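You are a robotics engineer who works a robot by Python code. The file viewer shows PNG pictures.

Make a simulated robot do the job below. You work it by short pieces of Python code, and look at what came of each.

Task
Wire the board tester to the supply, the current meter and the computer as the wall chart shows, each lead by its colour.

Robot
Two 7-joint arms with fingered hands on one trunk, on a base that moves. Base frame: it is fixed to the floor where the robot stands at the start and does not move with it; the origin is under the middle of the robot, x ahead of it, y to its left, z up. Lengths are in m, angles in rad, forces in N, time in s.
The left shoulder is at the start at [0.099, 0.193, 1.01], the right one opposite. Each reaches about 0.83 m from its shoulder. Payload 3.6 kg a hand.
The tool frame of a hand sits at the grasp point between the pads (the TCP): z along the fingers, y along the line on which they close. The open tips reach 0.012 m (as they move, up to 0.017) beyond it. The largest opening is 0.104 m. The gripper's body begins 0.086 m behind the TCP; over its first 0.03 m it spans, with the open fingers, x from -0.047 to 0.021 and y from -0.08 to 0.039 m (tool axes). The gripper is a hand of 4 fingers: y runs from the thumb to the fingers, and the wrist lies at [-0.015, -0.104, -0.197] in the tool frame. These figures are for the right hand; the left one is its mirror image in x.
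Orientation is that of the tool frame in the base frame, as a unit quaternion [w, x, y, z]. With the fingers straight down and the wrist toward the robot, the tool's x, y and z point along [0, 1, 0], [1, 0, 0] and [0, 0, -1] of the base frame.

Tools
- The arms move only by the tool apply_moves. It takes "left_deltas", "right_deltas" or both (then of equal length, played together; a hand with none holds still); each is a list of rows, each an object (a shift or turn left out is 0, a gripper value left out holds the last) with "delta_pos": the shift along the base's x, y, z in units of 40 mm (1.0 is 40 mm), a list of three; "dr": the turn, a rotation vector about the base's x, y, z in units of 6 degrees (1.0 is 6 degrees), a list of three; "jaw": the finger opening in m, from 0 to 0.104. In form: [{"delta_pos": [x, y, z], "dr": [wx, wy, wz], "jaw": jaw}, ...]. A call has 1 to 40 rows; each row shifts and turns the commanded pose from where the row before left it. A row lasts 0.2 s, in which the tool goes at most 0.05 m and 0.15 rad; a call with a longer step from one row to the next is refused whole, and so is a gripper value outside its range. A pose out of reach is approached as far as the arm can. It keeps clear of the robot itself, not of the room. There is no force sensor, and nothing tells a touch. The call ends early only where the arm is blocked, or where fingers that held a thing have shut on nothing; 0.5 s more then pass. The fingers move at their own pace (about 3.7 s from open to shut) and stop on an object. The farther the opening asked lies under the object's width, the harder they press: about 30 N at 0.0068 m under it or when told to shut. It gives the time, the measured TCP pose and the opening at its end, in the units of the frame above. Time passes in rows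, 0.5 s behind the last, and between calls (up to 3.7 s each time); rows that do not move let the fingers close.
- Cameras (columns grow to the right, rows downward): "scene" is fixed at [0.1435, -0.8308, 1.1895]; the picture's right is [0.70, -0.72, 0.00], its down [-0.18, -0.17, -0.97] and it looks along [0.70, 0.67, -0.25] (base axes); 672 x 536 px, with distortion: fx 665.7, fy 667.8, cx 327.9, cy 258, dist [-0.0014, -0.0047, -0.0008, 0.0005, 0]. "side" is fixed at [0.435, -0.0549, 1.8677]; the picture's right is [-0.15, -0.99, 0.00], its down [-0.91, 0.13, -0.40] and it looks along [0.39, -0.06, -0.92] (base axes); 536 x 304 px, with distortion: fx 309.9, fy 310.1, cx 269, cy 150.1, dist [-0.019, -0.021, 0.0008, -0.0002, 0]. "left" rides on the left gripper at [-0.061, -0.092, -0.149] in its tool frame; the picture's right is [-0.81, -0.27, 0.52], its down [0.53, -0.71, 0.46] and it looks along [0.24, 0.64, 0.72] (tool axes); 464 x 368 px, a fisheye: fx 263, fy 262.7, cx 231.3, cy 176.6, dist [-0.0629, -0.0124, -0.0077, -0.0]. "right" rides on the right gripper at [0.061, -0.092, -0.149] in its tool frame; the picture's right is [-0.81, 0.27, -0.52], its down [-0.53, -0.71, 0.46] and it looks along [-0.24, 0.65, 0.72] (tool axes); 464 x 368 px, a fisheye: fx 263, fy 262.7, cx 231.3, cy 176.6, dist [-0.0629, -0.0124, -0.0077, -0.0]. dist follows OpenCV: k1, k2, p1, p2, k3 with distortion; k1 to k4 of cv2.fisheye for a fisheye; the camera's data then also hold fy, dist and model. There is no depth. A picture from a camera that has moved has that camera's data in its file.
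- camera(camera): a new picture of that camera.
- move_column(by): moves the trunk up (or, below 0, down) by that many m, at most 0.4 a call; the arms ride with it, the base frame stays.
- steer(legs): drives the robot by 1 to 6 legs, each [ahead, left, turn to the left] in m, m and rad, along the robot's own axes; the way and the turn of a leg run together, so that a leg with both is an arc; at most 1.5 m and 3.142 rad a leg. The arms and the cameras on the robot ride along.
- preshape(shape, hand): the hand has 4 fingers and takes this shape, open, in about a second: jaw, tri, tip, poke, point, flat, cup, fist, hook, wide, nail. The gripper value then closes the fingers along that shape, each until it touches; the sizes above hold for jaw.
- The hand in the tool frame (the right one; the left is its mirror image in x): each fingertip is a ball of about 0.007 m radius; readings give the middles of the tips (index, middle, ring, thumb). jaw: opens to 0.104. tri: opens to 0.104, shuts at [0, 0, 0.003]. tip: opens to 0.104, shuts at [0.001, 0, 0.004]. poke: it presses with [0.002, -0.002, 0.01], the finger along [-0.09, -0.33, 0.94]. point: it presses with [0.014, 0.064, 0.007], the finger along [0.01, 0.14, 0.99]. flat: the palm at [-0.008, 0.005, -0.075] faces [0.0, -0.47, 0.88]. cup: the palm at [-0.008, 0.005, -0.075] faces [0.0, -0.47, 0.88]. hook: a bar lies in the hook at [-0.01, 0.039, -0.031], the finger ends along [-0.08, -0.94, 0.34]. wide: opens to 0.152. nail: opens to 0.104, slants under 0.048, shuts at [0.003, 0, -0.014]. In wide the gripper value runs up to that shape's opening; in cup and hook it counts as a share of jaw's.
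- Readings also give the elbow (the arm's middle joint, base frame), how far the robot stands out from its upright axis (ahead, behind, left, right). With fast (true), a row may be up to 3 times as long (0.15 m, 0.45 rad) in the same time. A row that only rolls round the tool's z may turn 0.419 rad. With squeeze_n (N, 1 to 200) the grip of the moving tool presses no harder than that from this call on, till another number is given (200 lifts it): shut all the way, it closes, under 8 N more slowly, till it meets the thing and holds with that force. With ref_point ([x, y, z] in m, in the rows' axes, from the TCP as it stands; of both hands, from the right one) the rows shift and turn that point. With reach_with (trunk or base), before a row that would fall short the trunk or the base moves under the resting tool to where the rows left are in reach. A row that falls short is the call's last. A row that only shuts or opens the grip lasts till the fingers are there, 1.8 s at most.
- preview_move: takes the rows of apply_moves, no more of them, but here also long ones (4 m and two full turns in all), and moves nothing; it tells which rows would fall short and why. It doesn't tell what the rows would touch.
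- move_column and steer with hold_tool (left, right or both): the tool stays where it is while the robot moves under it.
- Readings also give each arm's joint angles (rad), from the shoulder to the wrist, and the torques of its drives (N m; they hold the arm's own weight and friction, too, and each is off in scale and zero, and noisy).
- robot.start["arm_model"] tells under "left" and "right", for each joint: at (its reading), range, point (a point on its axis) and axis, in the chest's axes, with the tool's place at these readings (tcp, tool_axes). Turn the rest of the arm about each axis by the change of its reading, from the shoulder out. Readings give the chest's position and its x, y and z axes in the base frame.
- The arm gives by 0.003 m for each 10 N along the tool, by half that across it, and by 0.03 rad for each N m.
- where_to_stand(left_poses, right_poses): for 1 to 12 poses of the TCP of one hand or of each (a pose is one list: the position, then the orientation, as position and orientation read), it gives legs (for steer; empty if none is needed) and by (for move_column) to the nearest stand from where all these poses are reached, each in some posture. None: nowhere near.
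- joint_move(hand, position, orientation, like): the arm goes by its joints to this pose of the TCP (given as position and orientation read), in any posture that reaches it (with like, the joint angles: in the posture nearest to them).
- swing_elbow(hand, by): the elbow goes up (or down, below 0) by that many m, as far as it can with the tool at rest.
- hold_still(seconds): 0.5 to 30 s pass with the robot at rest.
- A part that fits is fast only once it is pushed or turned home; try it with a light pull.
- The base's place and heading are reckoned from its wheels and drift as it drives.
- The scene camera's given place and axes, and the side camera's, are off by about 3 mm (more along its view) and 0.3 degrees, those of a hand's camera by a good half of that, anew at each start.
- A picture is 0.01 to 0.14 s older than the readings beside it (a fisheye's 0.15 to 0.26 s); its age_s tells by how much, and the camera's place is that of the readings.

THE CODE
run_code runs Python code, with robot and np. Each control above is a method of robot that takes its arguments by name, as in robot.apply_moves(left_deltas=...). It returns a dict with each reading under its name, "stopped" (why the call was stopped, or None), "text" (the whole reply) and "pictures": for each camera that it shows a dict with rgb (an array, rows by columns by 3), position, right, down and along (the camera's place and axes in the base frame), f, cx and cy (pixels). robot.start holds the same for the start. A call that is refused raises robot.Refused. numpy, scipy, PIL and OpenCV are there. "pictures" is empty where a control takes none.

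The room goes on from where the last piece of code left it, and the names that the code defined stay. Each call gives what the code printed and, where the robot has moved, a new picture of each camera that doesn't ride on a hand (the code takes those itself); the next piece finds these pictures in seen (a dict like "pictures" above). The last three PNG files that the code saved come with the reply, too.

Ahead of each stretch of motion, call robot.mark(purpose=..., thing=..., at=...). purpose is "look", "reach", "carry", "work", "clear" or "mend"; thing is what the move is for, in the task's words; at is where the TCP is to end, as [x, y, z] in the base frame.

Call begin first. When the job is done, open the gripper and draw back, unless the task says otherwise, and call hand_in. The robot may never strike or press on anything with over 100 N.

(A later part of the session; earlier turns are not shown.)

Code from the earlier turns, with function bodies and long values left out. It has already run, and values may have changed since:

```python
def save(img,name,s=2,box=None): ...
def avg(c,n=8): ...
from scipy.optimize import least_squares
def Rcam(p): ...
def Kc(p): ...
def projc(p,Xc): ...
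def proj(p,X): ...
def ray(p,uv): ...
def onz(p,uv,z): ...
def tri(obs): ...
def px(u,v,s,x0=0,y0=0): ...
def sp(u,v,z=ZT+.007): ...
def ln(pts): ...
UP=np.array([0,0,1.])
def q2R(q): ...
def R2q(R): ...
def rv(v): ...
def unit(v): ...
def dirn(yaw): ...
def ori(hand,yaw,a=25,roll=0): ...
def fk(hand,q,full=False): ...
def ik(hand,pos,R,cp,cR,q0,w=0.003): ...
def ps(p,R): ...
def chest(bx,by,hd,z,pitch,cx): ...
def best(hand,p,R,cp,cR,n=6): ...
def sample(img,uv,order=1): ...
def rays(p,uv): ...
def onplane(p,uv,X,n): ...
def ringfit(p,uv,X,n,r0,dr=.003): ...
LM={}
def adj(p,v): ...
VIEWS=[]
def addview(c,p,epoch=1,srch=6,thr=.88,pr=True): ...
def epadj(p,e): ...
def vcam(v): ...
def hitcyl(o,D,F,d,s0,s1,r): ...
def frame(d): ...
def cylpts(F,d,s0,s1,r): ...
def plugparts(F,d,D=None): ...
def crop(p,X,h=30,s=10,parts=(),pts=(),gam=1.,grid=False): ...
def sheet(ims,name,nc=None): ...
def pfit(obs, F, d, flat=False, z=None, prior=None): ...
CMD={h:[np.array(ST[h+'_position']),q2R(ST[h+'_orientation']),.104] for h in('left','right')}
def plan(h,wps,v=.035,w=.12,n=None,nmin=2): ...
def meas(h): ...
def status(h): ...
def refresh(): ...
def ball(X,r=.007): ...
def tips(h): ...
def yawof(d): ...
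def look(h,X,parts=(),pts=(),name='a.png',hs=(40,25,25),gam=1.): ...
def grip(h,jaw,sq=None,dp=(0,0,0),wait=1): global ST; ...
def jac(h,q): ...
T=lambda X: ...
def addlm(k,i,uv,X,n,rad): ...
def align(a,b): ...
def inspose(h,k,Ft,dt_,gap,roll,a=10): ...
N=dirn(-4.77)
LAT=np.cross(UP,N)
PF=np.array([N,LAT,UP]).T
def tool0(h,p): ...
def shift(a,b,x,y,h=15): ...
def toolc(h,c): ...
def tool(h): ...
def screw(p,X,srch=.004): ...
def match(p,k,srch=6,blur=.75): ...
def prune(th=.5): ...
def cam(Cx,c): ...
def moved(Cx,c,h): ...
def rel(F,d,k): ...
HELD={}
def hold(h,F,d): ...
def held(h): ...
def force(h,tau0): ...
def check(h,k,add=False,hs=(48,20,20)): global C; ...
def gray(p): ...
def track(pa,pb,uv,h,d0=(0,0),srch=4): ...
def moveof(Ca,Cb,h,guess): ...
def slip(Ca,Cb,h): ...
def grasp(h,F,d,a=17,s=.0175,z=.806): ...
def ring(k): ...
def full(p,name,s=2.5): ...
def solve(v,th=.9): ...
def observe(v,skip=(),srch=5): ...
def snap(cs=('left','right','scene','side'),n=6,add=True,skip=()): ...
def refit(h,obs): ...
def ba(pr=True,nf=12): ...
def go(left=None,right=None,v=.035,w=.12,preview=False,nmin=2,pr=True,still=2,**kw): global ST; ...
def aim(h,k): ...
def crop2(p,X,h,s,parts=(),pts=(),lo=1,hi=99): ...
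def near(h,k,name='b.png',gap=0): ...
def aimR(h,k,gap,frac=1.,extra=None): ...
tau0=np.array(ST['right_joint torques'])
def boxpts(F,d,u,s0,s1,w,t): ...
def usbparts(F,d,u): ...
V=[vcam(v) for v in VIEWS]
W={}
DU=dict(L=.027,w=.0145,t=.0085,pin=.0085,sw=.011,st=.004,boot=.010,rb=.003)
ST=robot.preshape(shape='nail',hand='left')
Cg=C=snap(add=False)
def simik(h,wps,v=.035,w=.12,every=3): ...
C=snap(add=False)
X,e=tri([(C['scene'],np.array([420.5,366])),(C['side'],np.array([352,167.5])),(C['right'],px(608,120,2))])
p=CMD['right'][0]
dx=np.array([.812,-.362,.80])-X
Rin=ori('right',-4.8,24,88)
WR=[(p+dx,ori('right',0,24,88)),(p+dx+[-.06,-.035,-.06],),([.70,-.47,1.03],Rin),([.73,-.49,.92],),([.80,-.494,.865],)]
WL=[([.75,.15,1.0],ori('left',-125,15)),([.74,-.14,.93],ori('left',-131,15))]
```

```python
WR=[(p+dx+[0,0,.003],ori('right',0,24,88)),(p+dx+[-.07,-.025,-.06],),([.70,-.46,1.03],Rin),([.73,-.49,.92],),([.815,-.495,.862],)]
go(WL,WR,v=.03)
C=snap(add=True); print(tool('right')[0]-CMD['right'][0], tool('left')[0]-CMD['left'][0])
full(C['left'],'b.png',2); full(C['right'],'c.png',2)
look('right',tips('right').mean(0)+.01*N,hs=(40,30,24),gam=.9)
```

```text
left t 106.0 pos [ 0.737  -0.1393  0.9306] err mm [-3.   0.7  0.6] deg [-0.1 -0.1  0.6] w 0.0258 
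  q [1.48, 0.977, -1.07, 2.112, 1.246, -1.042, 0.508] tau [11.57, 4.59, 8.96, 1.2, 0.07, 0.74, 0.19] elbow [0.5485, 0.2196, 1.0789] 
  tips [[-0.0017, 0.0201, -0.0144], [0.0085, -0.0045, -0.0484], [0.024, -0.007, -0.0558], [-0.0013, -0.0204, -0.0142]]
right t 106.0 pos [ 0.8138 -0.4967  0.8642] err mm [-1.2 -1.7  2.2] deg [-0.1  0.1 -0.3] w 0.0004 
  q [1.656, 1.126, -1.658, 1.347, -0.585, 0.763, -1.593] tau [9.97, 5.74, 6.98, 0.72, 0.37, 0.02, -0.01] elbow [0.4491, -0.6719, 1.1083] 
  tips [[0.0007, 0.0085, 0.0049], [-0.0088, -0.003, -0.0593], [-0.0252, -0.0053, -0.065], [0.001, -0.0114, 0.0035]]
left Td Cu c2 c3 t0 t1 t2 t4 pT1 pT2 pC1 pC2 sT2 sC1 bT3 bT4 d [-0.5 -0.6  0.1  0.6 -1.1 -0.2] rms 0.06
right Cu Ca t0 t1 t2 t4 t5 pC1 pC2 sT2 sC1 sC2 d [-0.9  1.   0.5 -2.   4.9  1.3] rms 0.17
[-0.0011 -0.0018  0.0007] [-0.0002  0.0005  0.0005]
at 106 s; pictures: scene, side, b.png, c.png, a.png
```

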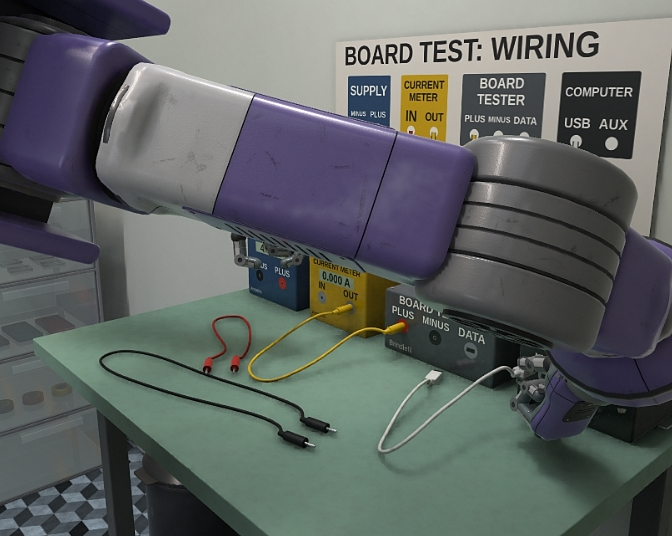

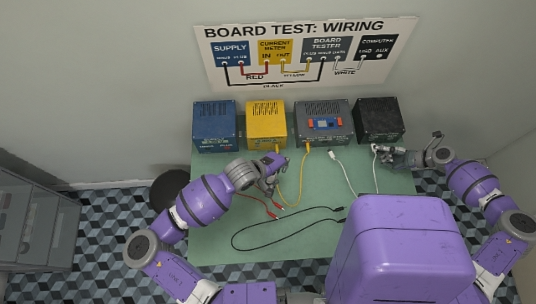

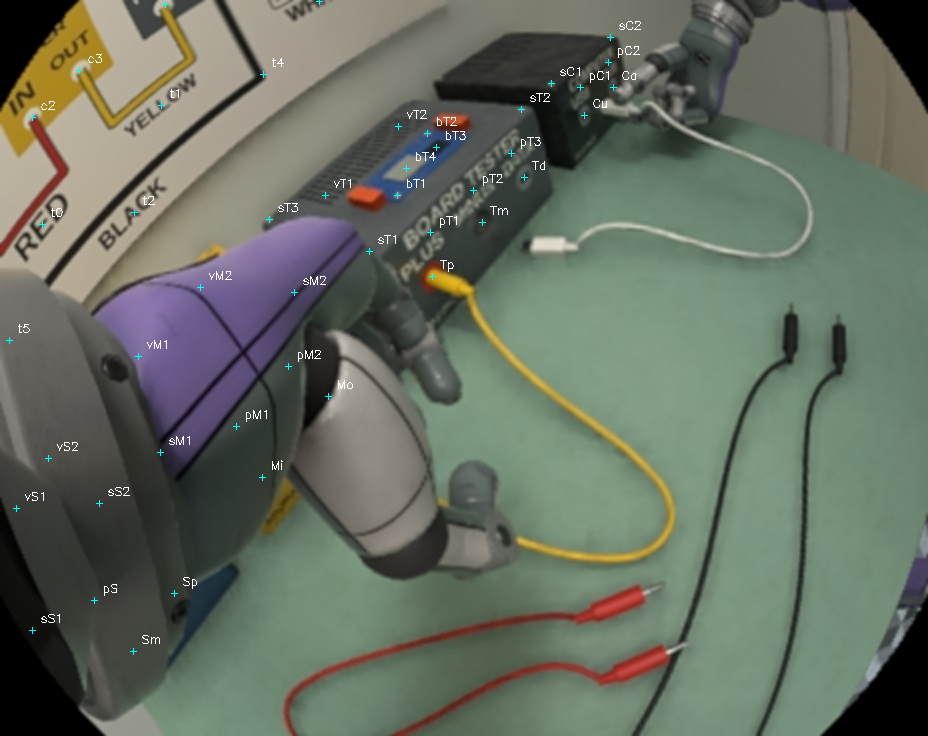

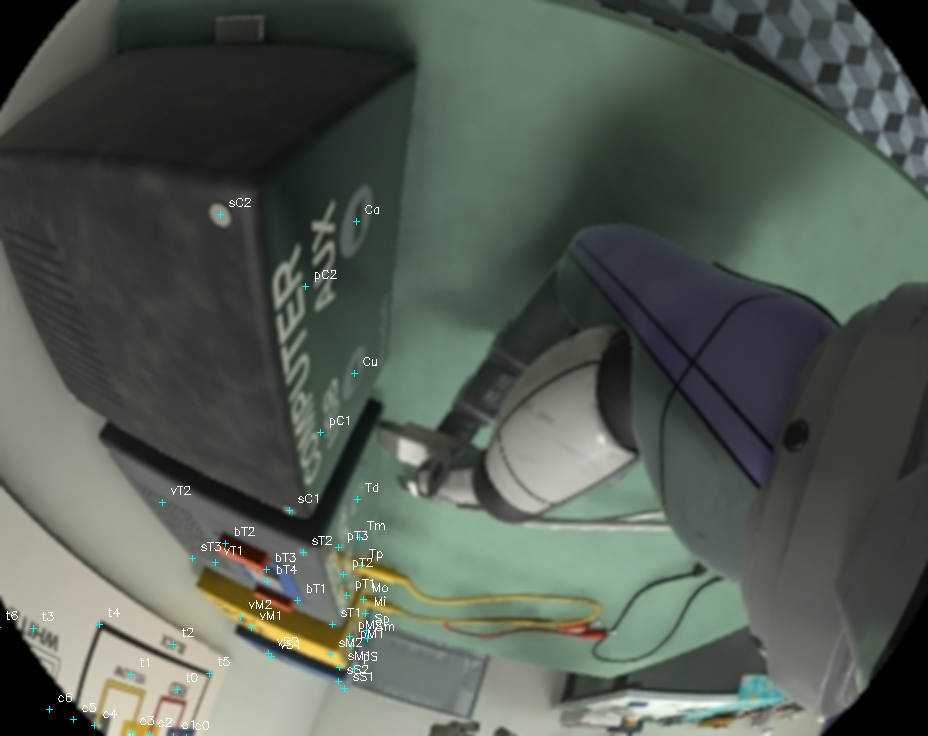

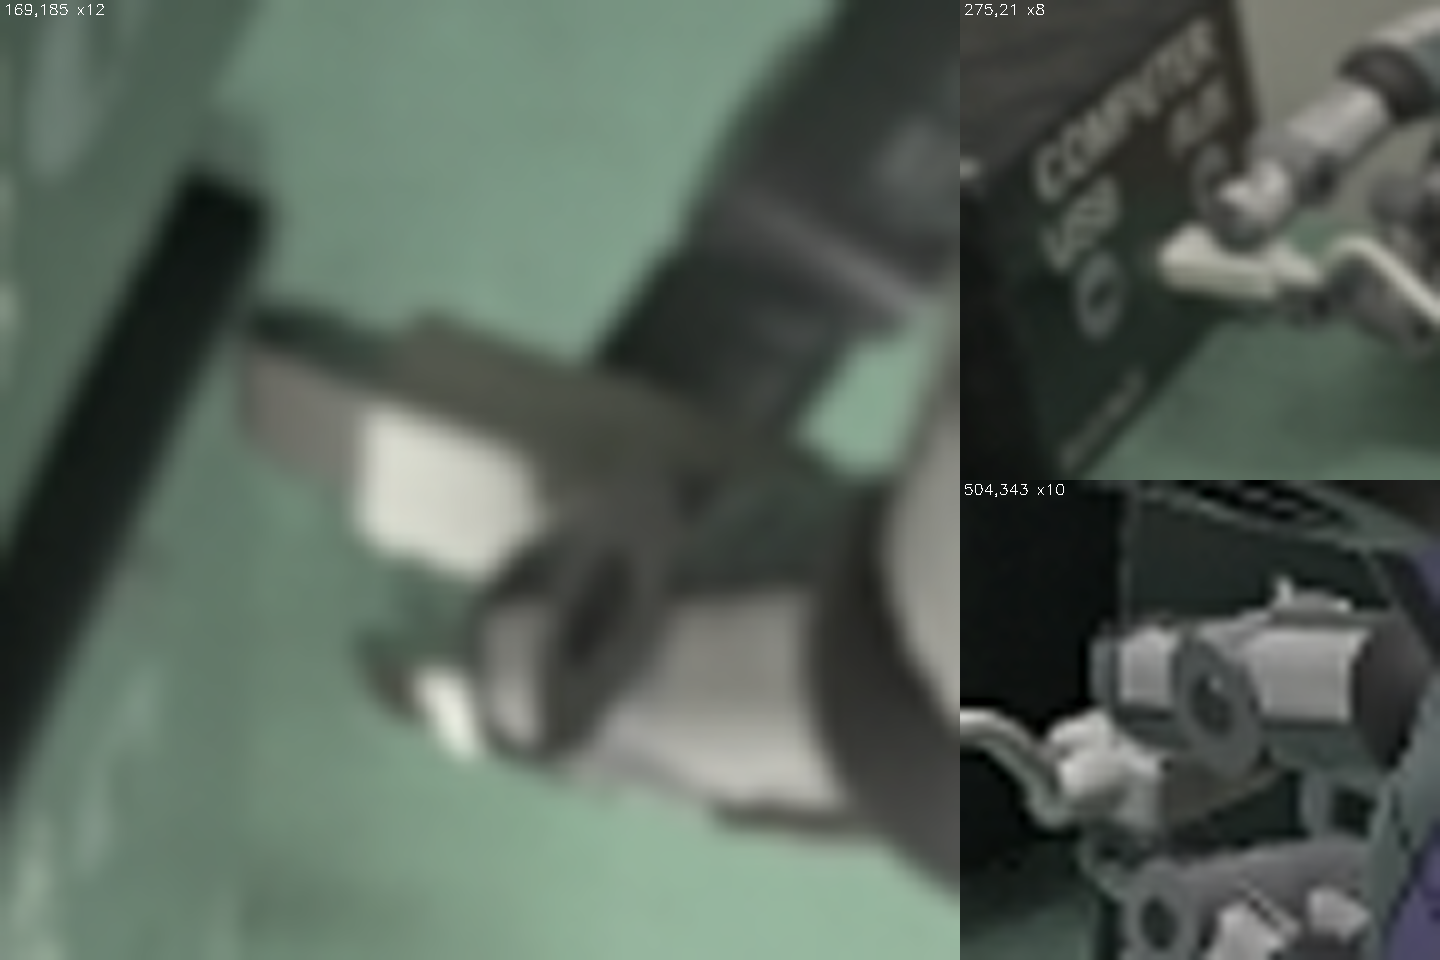

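```python
ba(False); prune(.6); ba(); refresh(); print(tool('right')[0]-CMD['right'][0])
Cr,Cl,Cs=C['right'],C['left'],C['scene']
def ufit(obs,F,d,u,sig=(.003,.1),prior=None):
    R0=np.array([d,u,np.cross(d,u)]).T
    def g(x): return F+x[:3],R0@rv(x[3:])
    def f(x):
        G,R=g(x); r=[]
        for o in obs:
            p,uv,q=o[:3]; a=proj(p,G+R@np.array(q)); w=.5 if p['f']/np.linalg.norm(G-p['position'])>1000 else 1
            if len(o)>3: t=unit(proj(p,G+R@(np.array(q)+.005*np.array(o[3])))-a); r.append([w*(t[0]*(uv[1]-a[1])-t[1]*(uv[0]-a[0]))])
            else: r.append(w*(a-uv))
        if prior: r.append(prior(G,R))
        r.append(.3*x/np.repeat(sig,3)); return np.concatenate(r)
    s=least_squares(f,np.zeros(6),x_scale=1e-3); G,R=g(s.x); print('res',np.round(s.fun,1)); return G,R[:,0],R[:,1]
def urel(F,d,u,k): print(k,'tip (ahead,left,up) mm',np.round((F+DU['pin']*d-LM[k]['X'])@PF*1e3,1),'dir deg (left,up)',np.round(np.degrees((d@PF)[1:]),1),'left side up deg %.1f'%np.degrees(np.arcsin(u[2])))
a,b=cam(Cg,'right'),Cr; D=Rcam(b)@Rcam(a).T
F,d,u=b['position']+D@(W['w2'][0]-a['position']),D@W['w2'][1],-D@UP; urel(F,d,u,'Cu')
def ushow(F,d,u,cams,name='a.png',X=None,extra=()):
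    X=F-.01*d if X is None else X
    sheet([crop2(c,X,h,480//(2*h),pp) for pp in((),usbparts(F,d,u)+list(extra)) for c,h in cams],name,len(cams))
ushow(F,d,u,((Cr,30),(Cl,15),(Cs,24)))
```

```text
rms [0.05, 0.05, 0.07, 0.07, 0.07, 0.08, 0.09, 0.05, 0.09, 0.05, 0.09, 0.07, 0.06, 0.04, 0.02, 0.06, 0.05, 0.06, 0.03, 0.07, 0.09, 0.11, 0.07, 0.05, 0.05, 0.09]
left [ 0.0012  0.0022 -0.0008 -0.0019  0.003  -0.0009]
right [-0.0012  0.0008 -0.0007 -0.0002  0.0039  0.0008]
Sm[0.9111 0.0948 0.8433] Sp[0.9053 0.0252 0.8434] Mi[ 0.8961 -0.084   0.8435] Mo[ 0.89   -0.1537  0.8437] Tp[ 0.8803 -0.266   0.8435] Tm[ 0.8752 -0.3276  0.8434] Td[ 0.8699 -0.3892  0.8434] Cu[ 0.8602 -0.5015  0.8434] Ca[ 0.8542 -0.5712  0.8434]
left [-0.2 -0.2  0.   1.  -1.2  0.4]
right [ 0.1  0.1  0.2 -1.6  2.4  0.3]
[-0.0015 -0.0027  0.    ]
Cu tip (ahead,left,up) mm [-18.2   3.6  20.8] dir deg (left,up) [0.1 0.2] left side up deg -2.0
at 106 s; pictures: a.png
```

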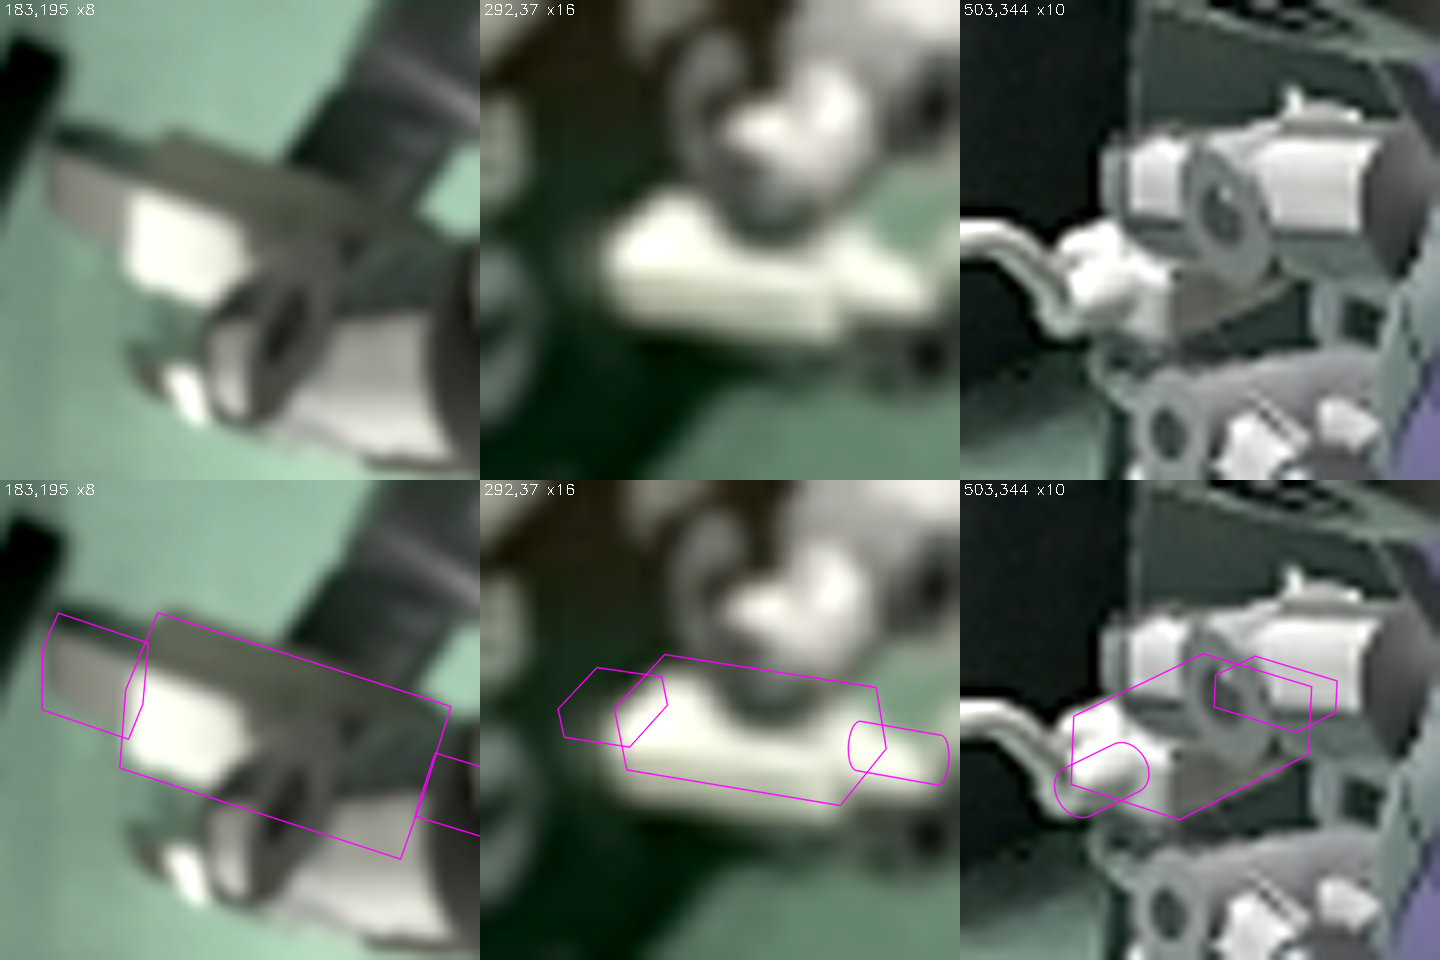

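```python
DU=dict(L=.027,w=.0145,t=.0085,pin=.0085,sw=.011,st=.004,boot=.010,rb=.003)
w2,t2,sw2,st2,pn,Lu=DU['w']/2,DU['t']/2,DU['sw']/2,DU['st']/2,DU['pin'],DU['L']
o=lambda u,v:px(u,v,8,183,195); l=lambda u,v:px(u-480,v,16,292,37); s_=lambda u,v:px(u-960,v,10,503,344)
ob=[(Cr,o(160,128),(0,-w2,-t2)),(Cr,o(130,190),(0,-w2,t2)),(Cr,o(121,277),(0,w2,t2)),(Cr,o(62,122),(pn,-sw2,-st2)),(Cr,o(50,148),(pn,-sw2,st2)),(Cr,o(47,212),(pn,sw2,st2)),(Cr,o(280,163),(-.01,-w2,-t2),(1,0,0)),(Cr,o(200,303),(-.007,w2,t2),(1,0,0)),
(Cl,l(668,183),(0,-w2,t2)),(Cl,l(604,250),(0,w2,t2)),(Cl,l(617,315),(0,w2,-t2)),(Cl,l(838,347),(-Lu,w2,-t2)),
(Cs,s_(1168,272),(-Lu,-w2,t2)),(Cs,s_(1168,345),(-Lu,-w2,-t2)),(Cs,s_(1056,243),(-Lu,w2,t2)),(Cs,s_(1270,293),(-.007,-w2,-t2),(1,0,0))]
F,d,u=ufit(ob,F,d,u); urel(F,d,u,'Cu')
ushow(F,d,u,((Cr,30),(Cl,15),(Cs,24)))
p,R=tool('right'); print((F-p)@R,d@R,u@R)
# rectified socket
ims=[]
for c,k in((V[0],'Cu'),(V[0],'Ca'),(Cr,'Ca'),(V[0],'Td')):
    g=np.linspace(-.015,.015,360); Q=LM[k]['X']-g[None,:,None]*LAT-g[:,None,None]*UP
    I=sample(c['rgb'],proj(c if c is Cr else vcam(VIEWS[0]),Q.reshape(-1,3)),3).reshape(360,360,3); ims.append(np.clip(I*1.7,0,255).astype(np.uint8))
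sheet(ims,'b.png')
sheet([crop(Cs,p+R@[-.01,.03,-.06],70,6,gam=.7),crop(Cl,p+R@[-.01,.03,-.06],35,12,gam=.7)],'c.png')
```

```text
res [ 0.2 -0.3 -0.1  0.7  0.  -0.3  0.2 -0.1 -0.1  0.5 -0.1  0.1  0.2 -0.1 -0.5  0.6  0.2  0.   0.3 -0.3 -0.3 -0.2 -0.1  0.2 -0.3 -0.1  0.4 -0.  -0.4  0.   0.1
 -0.2 -0.1  0.1 -0.1]
Cu tip (ahead,left,up) mm [-17.9   4.7  18.5] dir deg (left,up) [-1.3 -1.1] left side up deg -3.8
[ 0.0166 -0.0002  0.013 ] [0.921  0.0198 0.3891] [-0.3896  0.0306  0.9205]
at 106 s; pictures: a.png, b.png, c.png
```

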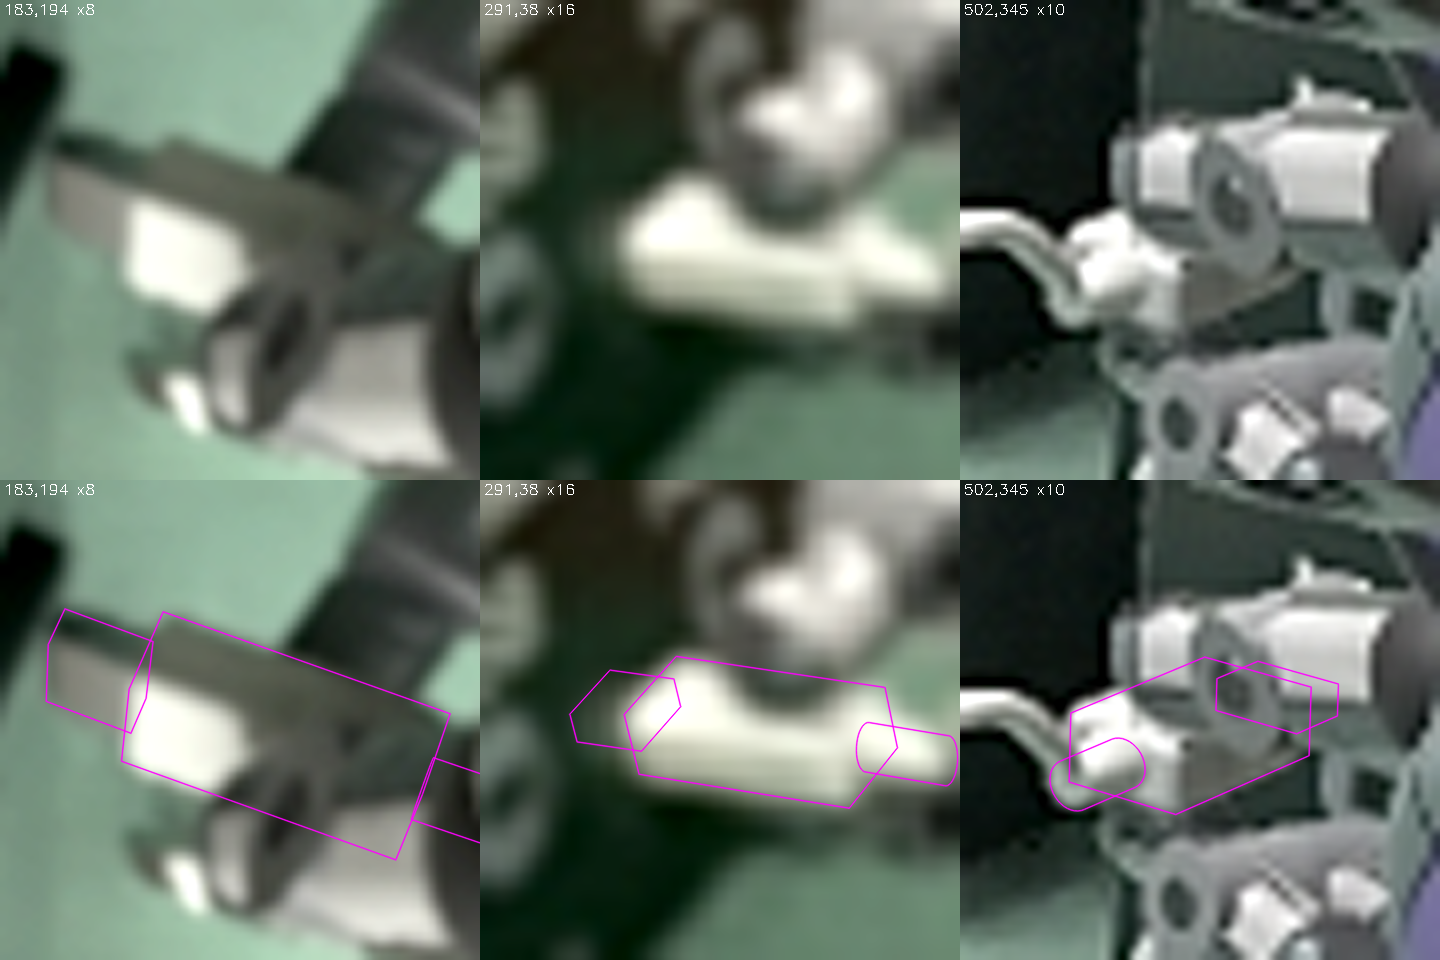

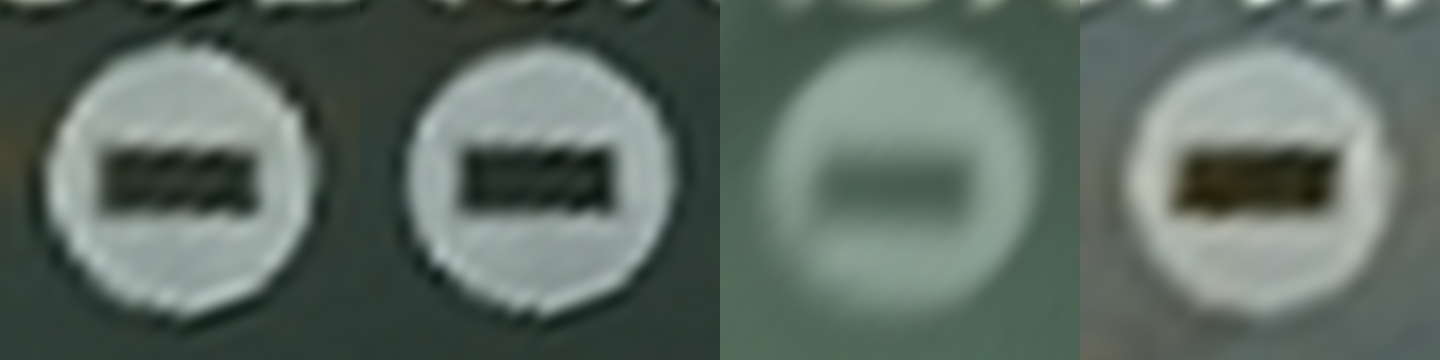

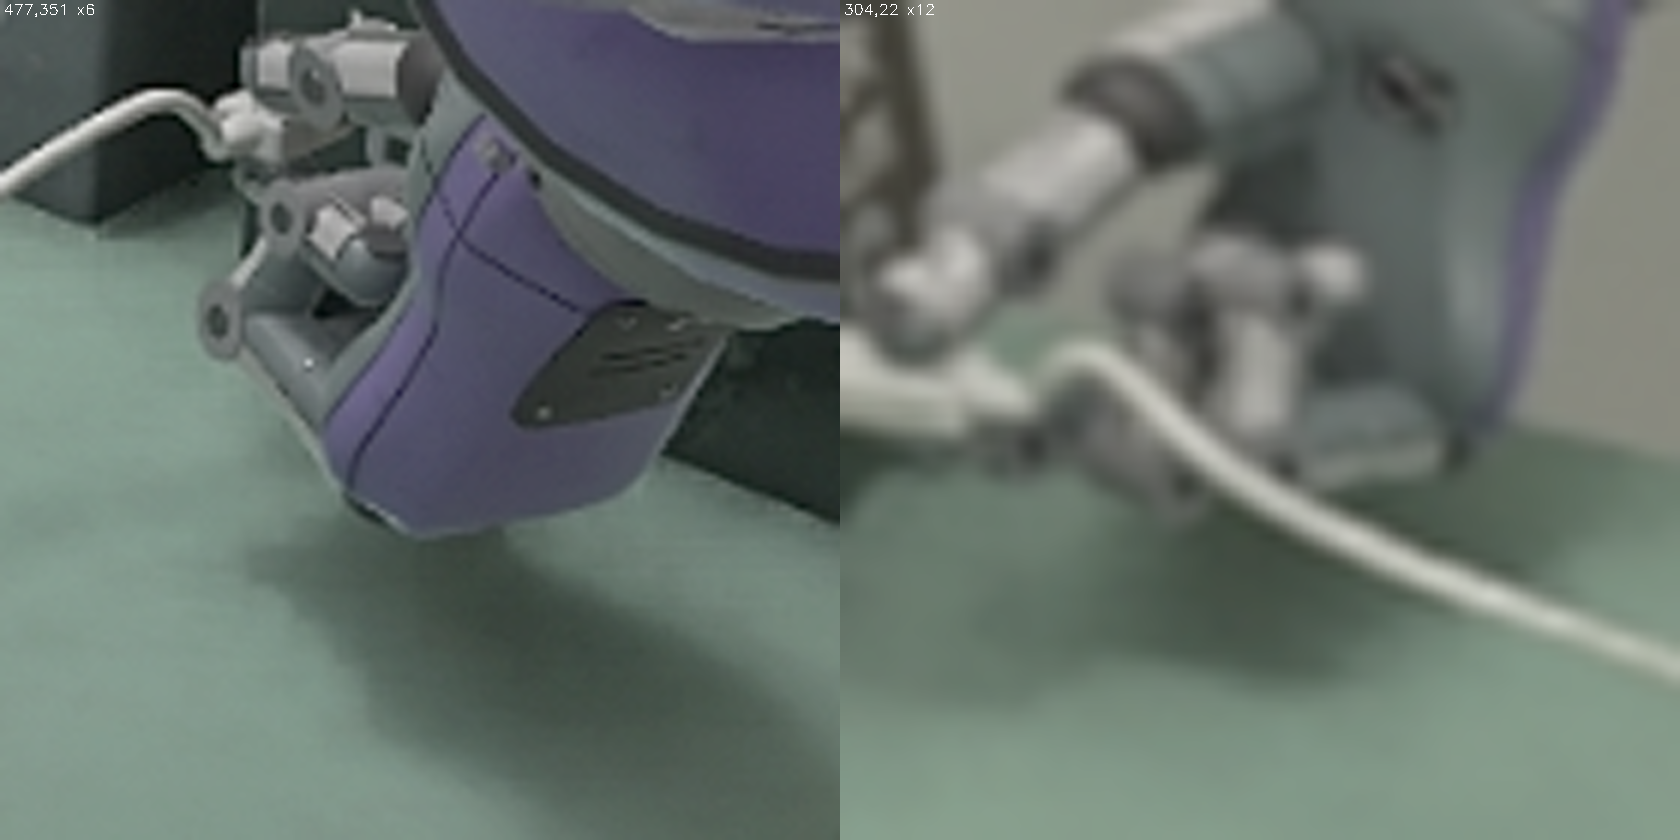

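```python
def uhold(h,F,d,u): c=C[h]; R=Rcam(c); HELD[h]=((F-c['position'])@R,d@R,u@R)
def uheld(h): c=C[h]; R=Rcam(c); return c['position']+R@HELD[h][0],R@HELD[h][1],R@HELD[h][2]
def uaim(h,k,gap,D=np.eye(3)):
    F,d,u=uheld(h); return LM[k]['X']-gap*N+D@(CMD[h][0]-F-DU['pin']*d),D@CMD[h][1]
def slot(k): return boxpts(LM[k]['X'],N,LAT,0,0,.013,.0055)
def ucheck(h,k,hs=(30,15,24)):
    global C
    C=snap(add=False,skip=(k,)); F,d,u=uheld(h); urel(F,d,u,k); print('tool-cmd',np.round((tool(h)[0]-CMD[h][0])@PF*1e3,1),'force',force(h,tau0))
    ushow(F,d,u,((C[h],hs[0]),(C['left' if h=='right' else 'right'],hs[1]),(C['scene'],hs[2])),X=F-.002*d,extra=[slot(k)])
uhold('right',F,d,u); C2=C; tau0=np.array(ST['right_joint torques'])
D=rv(np.radians(1.2*UP-.6*LAT+1.2*N)); pt,Rt=uaim('right','Cu',.003,D)
go(right=[(pt,Rt)],v=.008,squeeze_n=18)
ucheck('right','Cu')
```

```text
right t 107.6 pos [ 0.8299 -0.5027  0.844 ] err mm [ 0.5 -1.2  0.8] deg [-0.1 -0.1 -0. ] w 0.0 
  q [1.588, 1.033, -1.606, 1.166, -0.517, 0.845, -1.712] tau [10.38, 6.39, 6.34, 0.53, 0.43, 0.1, -0.02] elbow [0.4712, -0.6542, 1.0862] 
  tips [[0.0007, 0.0085, 0.0049], [-0.0089, -0.0017, -0.0588], [-0.0253, -0.0042, -0.0663], [0.001, -0.0114, 0.0035]]
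left Td c2 c3 t0 t1 t2 t4 pT1 pT2 pC1 pC2 sT2 sC1 bT3 bT4 d [ 0.1 -0.3  0.   1.6 -0.8  0.8] rms 0.06
code30:11: RuntimeWarning: invalid value encountered in divide
  Uf=(U[::2,::2][m]+c).astype(np.float32); T=T[m]; T-=T.mean(); T/=np.linalg.norm(T)
right t0 t1 t2 t4 t5 sT2 sC1 sC2 d [ 1.4 -1.1  0.4  1.9 -0.9  0.5] rms 0.17
Cu tip (ahead,left,up) mm [-2.4  0.4 -0.5] dir deg (left,up) [-0.2 -0.3] left side up deg -2.7
tool-cmd [-0.6 -2.4 -0.6] force [ 0.9  0.9 -0.9]
at 108 s; pictures: scene, side, a.png
```

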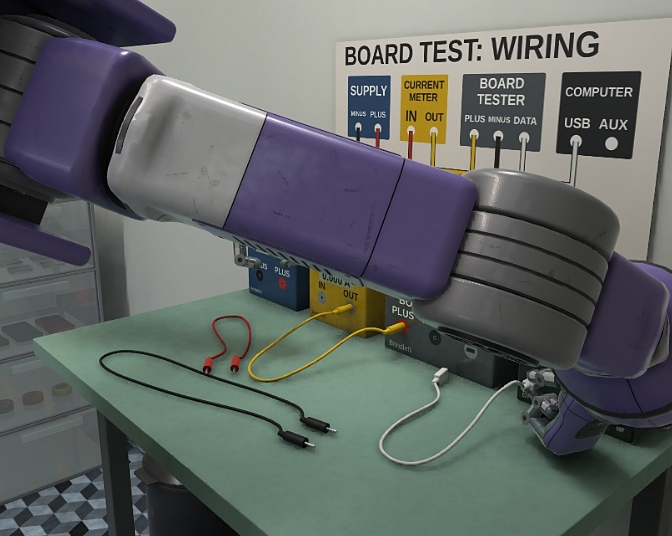

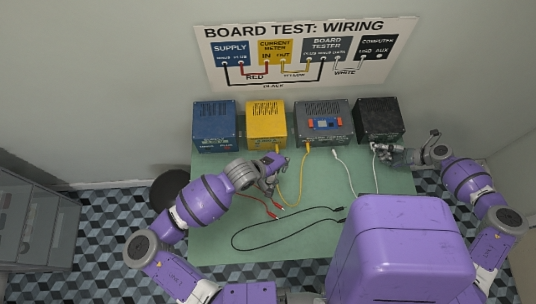

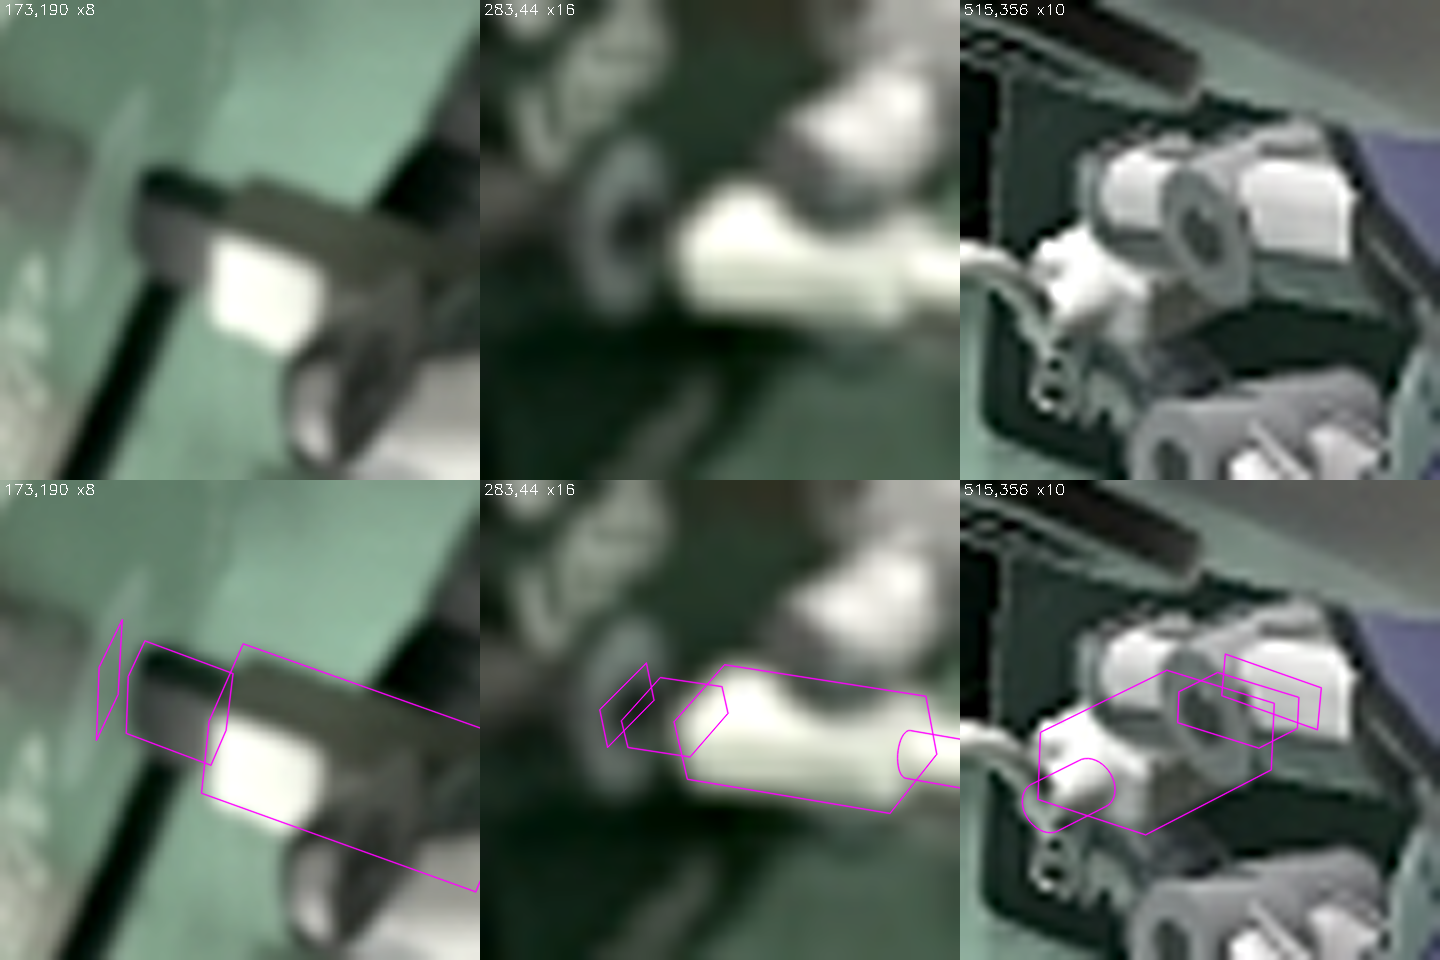

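```python
Cr,Cl,Cs=C['right'],C['left'],C['scene']
o=lambda u,v:px(u,v,8,173,190); l=lambda u,v:px(u-480,v,16,283,44); s_=lambda u,v:px(u-960,v,10,515,356)
ob=[(Cr,o(245,175),(0,-w2,-t2)),(Cr,o(216,234),(0,-w2,t2)),(Cr,o(205,320),(0,w2,t2)),(Cr,o(148,165),(pn,-sw2,-st2)),(Cr,o(135,200),(pn,-sw2,st2)),(Cr,o(130,258),(pn,sw2,st2)),(Cr,o(360,208),(-.01,-w2,-t2),(1,0,0)),(Cr,o(280,352),(-.007,w2,t2),(1,0,0)),
(Cl,l(735,180),(0,-w2,t2)),(Cl,l(674,240),(0,w2,t2)),(Cl,l(690,303),(0,w2,-t2)),(Cl,l(900,325),(-Lu,w2,-t2)),
(Cs,s_(1148,283),(-Lu,-w2,t2)),(Cs,s_(1148,347),(-Lu,-w2,-t2)),(Cs,s_(1033,255),(-Lu,w2,t2)),(Cs,s_(1225,305),(-.007,-w2,-t2),(1,0,0))]
F,d,u=ufit(ob,*uheld('right'),sig=(.001,.02)); urel(F,d,u,'Cu'); uhold('right',F,d,u)
C2=C; tau0=np.array(ST['right_joint torques']); T0,_=uaim('right','Cu',0)
assert np.linalg.norm(((T0-CMD['right'][0])@PF)[1:])<.0012
robot.mark(purpose='work',thing='white lead',at=(T0+.0085*N).tolist())
go(right=[(T0-.001*N,),(T0+.005*N,)],v=.003)
ucheck('right','Cu')
```

```text
res [ 0.2 -0.3 -0.2  0.8  0.1 -0.1  0.1  0.1 -0.2  0.1  0.1  0.   0.1 -0.4 -0.5  0.2  0.2  0.   0.1 -0.3 -0.3  0.3 -0.1  0.  -0.4  0.4  0.5 -0.5 -0.4 -0.2  0.
  0.1 -0.1  0.1  0.2]
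Cu tip (ahead,left,up) mm [-3.1  0.5 -0.3] dir deg (left,up) [ 0.4 -0.9] left side up deg -3.1
right t 110.0 pos [ 0.834  -0.505   0.8429] err mm [-3.4 -2.3 -0.5] deg [-0.2  0.2  0. ] w 0.0003 
  q [1.593, 1.011, -1.604, 1.124, -0.52, 0.869, -1.712] tau [12.46, 4.16, 9.41, 0.2, 1.18, -0.77, 0.18] elbow [0.4753, -0.6553, 1.0864] 
  tips [[0.0007, 0.0085, 0.0049], [-0.0089, -0.0017, -0.0588], [-0.0253, -0.0042, -0.0663], [0.0006, -0.0097, 0.0029]]
left Td c2 c3 t0 t1 t2 t4 pT1 pT2 pC1 pC2 sC1 bT3 bT4 d [ 0.1  0.7 -0.3 -1.3 -0.1  1.6] rms 0.07
right t0 t1 t2 t4 t5 sT2 sC1 sC2 d [ 1.  -1.2 -0.6  0.1 -0.9 -0.6] rms 0.17
Cu tip (ahead,left,up) mm [ 1.8 -1.2 -0.4] dir deg (left,up) [ 0.6 -1.1] left side up deg -3.2
tool-cmd [-3.8 -3.7 -1. ] force [-6.4 -2.2 -1.1]
at 110 s; pictures: scene, side, a.png
```

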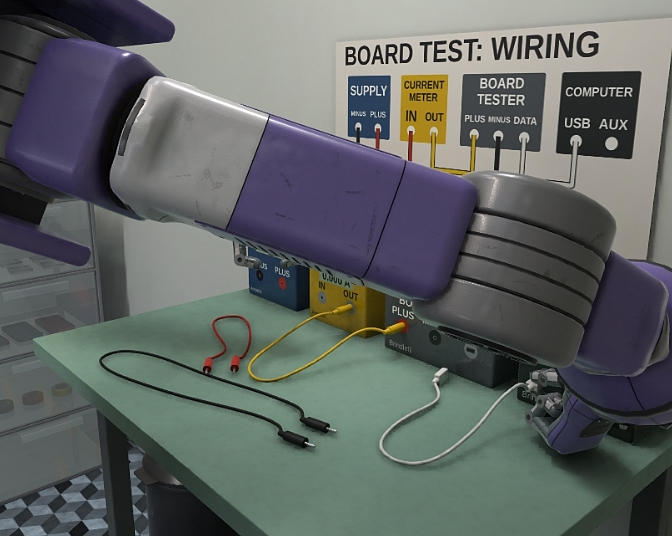

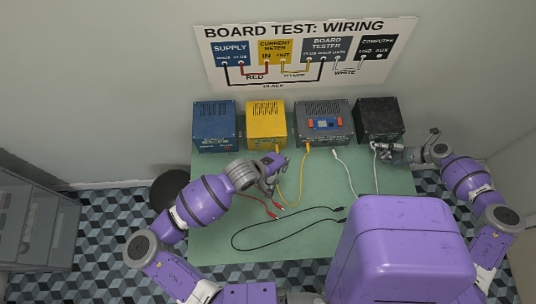

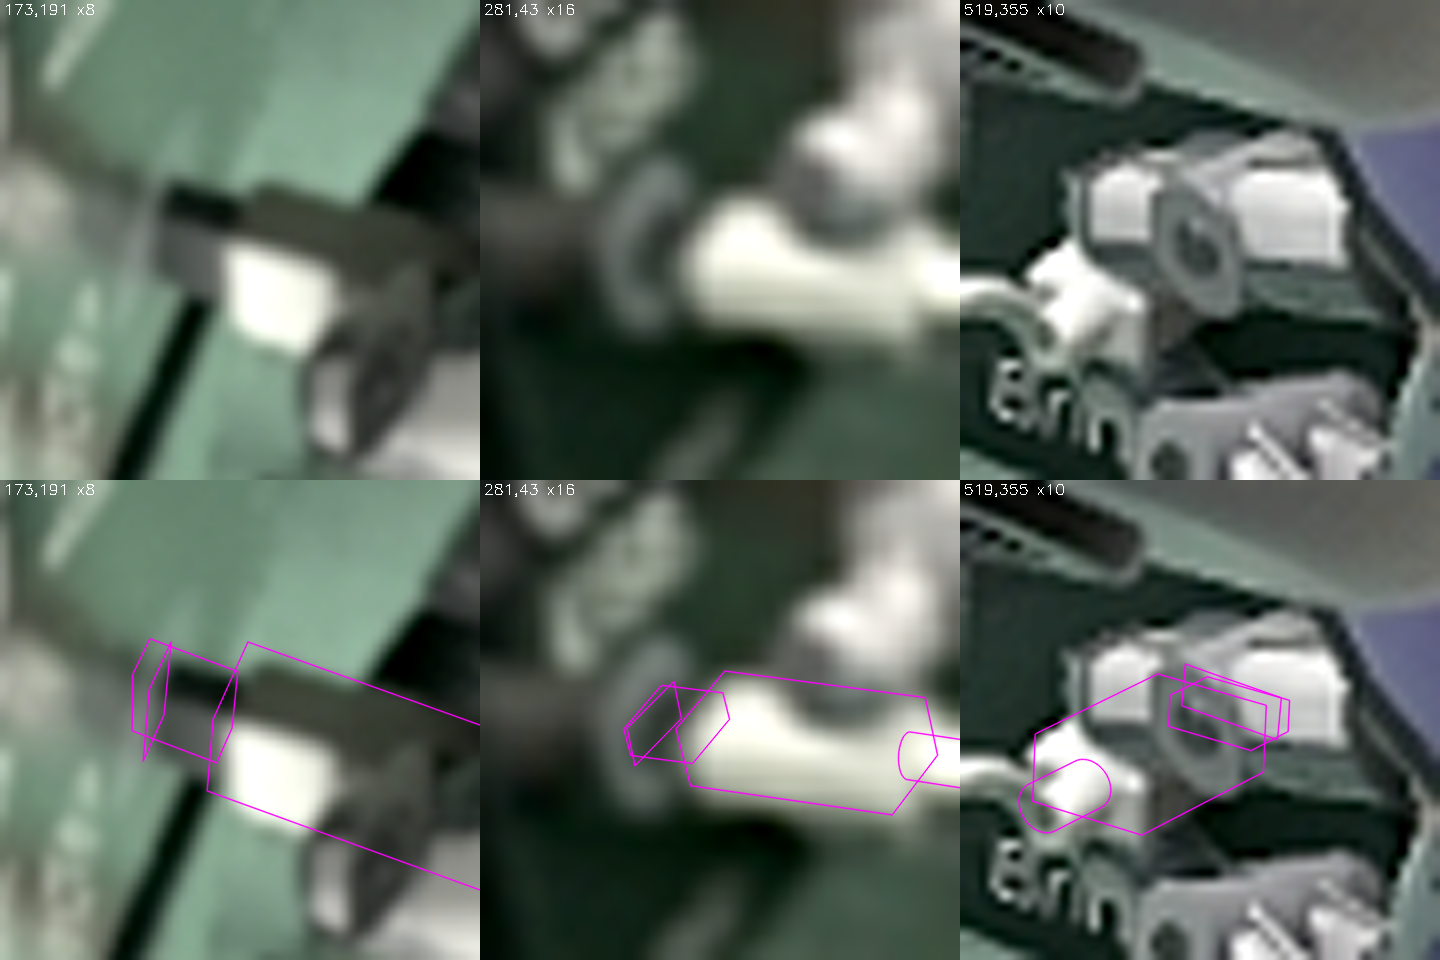

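```python
Cr,Cl,Cs=C['right'],C['left'],C['scene']; C3=C
o=lambda u,v:px(u,v,8,173,191); l=lambda u,v:px(u-480,v,16,281,43); s_=lambda u,v:px(u-960,v,10,519,355)
ob=[(Cr,o(258,181),(0,-w2,-t2)),(Cr,o(230,240),(0,-w2,t2)),(Cr,o(224,326),(0,w2,t2)),(Cr,o(168,178),(pn,-sw2,-st2)),(Cr,o(157,211),(pn,-sw2,st2)),(Cr,o(152,278),(pn,sw2,st2)),(Cr,o(360,206),(-.01,-w2,-t2),(1,0,0)),(Cr,o(295,352),(-.007,w2,t2),(1,0,0)),
(Cl,l(738,195),(0,-w2,t2)),(Cl,l(686,258),(0,w2,t2)),(Cl,l(700,320),(0,w2,-t2)),(Cl,l(915,345),(-Lu,w2,-t2)),
(Cs,s_(1146,298),(-Lu,-w2,t2)),(Cs,s_(1143,365),(-Lu,-w2,-t2)),(Cs,s_(1028,272),(-Lu,w2,t2))]
F,d,u=ufit(ob,*uheld('right'),sig=(.003,.1)); urel(F,d,u,'Cu')
X=LM['Cu']['X']; Cr=dict(Cr); Cr['rgb']=avg('right',30)['rgb']; Cl=dict(Cl); Cl['rgb']=avg('left',30)['rgb']
sheet([crop2(c,X-.003*N,h,s,pp,hi=90) for pp in((),usbparts(F,d,u)[:2]+[slot('Cu'),ring('Cu')]) for c,h,s in((Cr,22,15),(Cl,11,30))],'a.png',2)
```

```text
res [ 0.1 -0.5 -0.1  0.7  0.6  0.1 -0.3 -0.  -0.6  0.1  0.2 -0.3 -0.2 -0.4 -0.5  0.2  0.3 -0.1  0.2 -0.4 -0.1 -0.3 -0.2  0.2 -0.2  0.2  0.1 -0.4 -0.2  0.2 -0.
  0.1 -0.1  0.3]
Cu tip (ahead,left,up) mm [-0.2  1.1 -0.3] dir deg (left,up) [5.5 0.4] left side up deg -2.2
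3.6820593
4.718393
at 110 s; pictures: a.png
```

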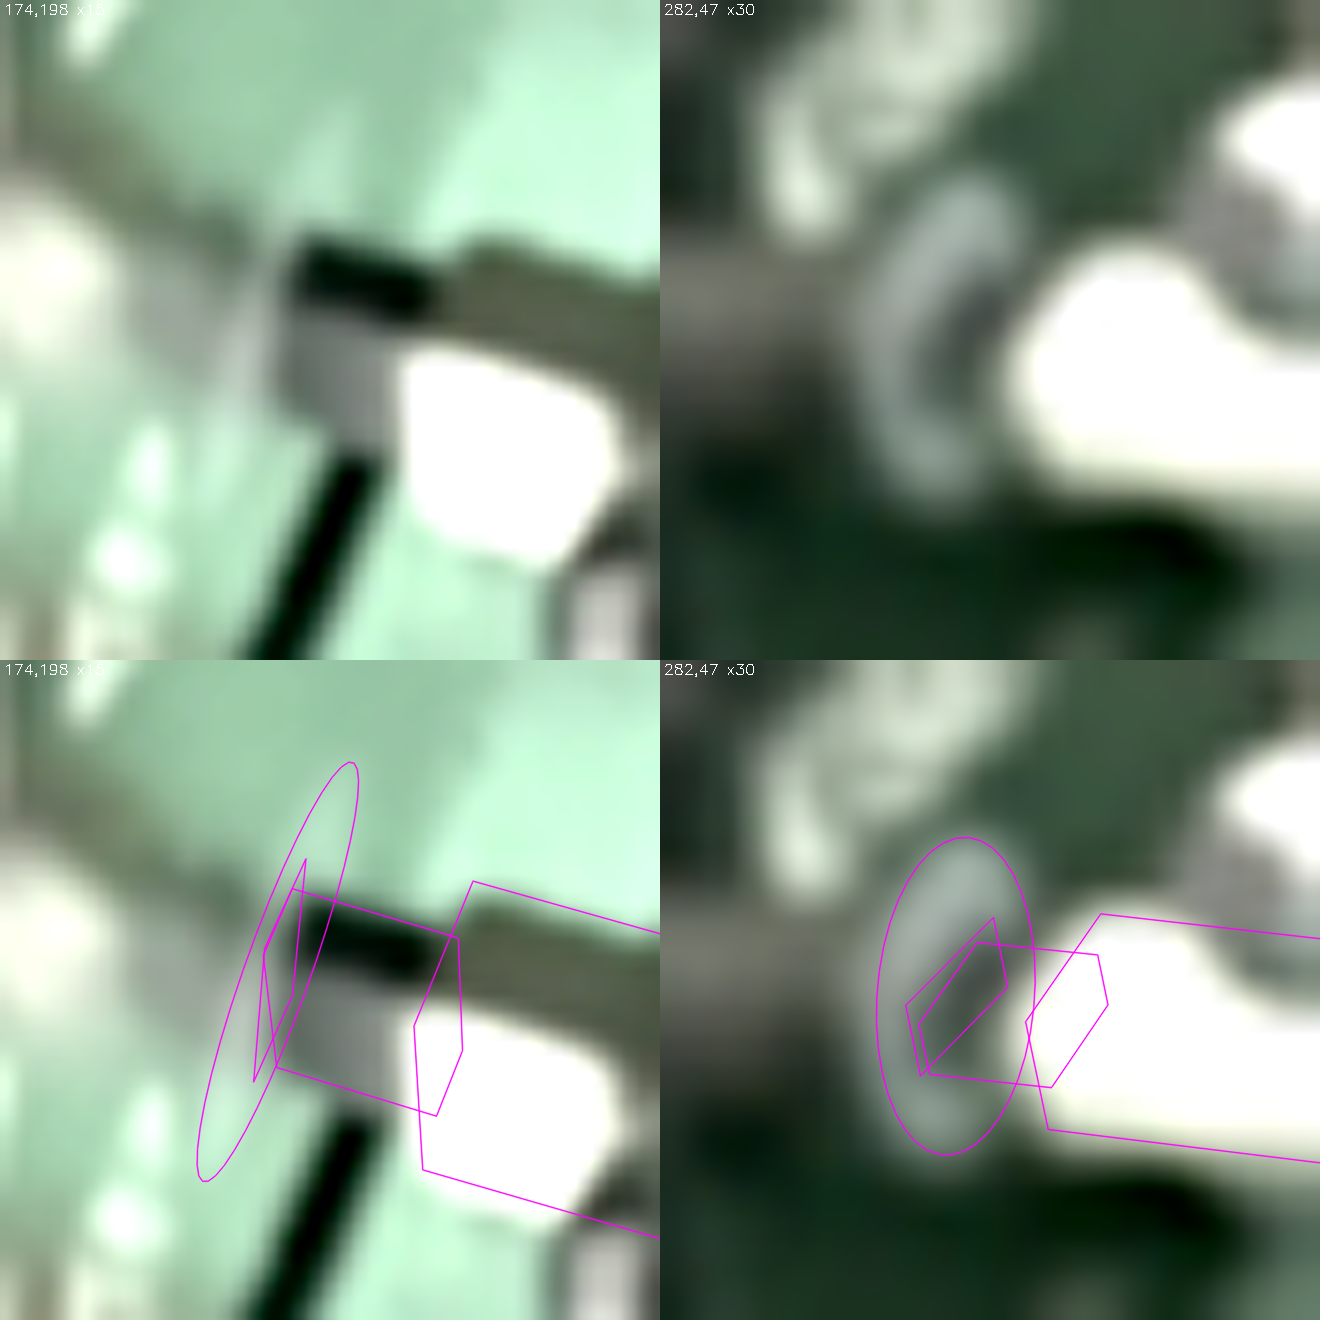

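```python
uhold('right',F,d,u)
robot.mark(purpose='mend',thing='white lead',at=(T0+.0085*N).tolist())
# unloaded: hand 1.2 mm further left, plug 1 mm further forward in the pinch
tipu=LM['Cu']['X']+PF@[-.001,.0019,0]; D=rv(np.radians(-4.5)*UP)
T1=LM['Cu']['X']+PF@[0,-.0005,0]+D@(T0-tipu); R1_=D@CMD['right'][1]
go(right=[(T0-.0005*N,),(T1-.0015*N,R1_)],v=.005,w=.05)
tau0=np.array(ST['right_joint torques'])
ucheck('right','Cu')
```

```text
right t 111.9 pos [ 0.8324 -0.5041  0.8441] err mm [ 0.8 -1.6  0.7] deg [-0.2 -0.1  0. ] w 0.0006 
  q [1.58, 1.066, -1.607, 1.243, -0.527, 0.745, -1.653] tau [9.71, 5.71, 6.98, 0.32, 0.47, 0.18, -0.11] elbow [0.4592, -0.6614, 1.0901] 
  tips [[0.0013, 0.0068, 0.0044], [-0.0089, -0.0017, -0.0588], [-0.0253, -0.0042, -0.0663], [0.002, -0.0116, 0.0044]]
left Td c2 c3 t0 t1 t2 t4 pT1 pT2 pC1 pC2 sT2 sC1 bT3 bT4 d [-0.5  0.6  0.4  0.6  1.8  1.5] rms 0.06
right t0 t1 t2 t4 t5 pC2 sT2 sC1 sC2 d [ 1.1 -1.2 -0.4  1.1  1.5 -1.1] rms 0.19
Cu tip (ahead,left,up) mm [-2.9 -0.5  0.4] dir deg (left,up) [1.2 0.7] left side up deg -2.1
tool-cmd [-1.2 -2.9 -0.3] force [0. 0. 0.]
at 112 s; pictures: scene, side, a.png
```

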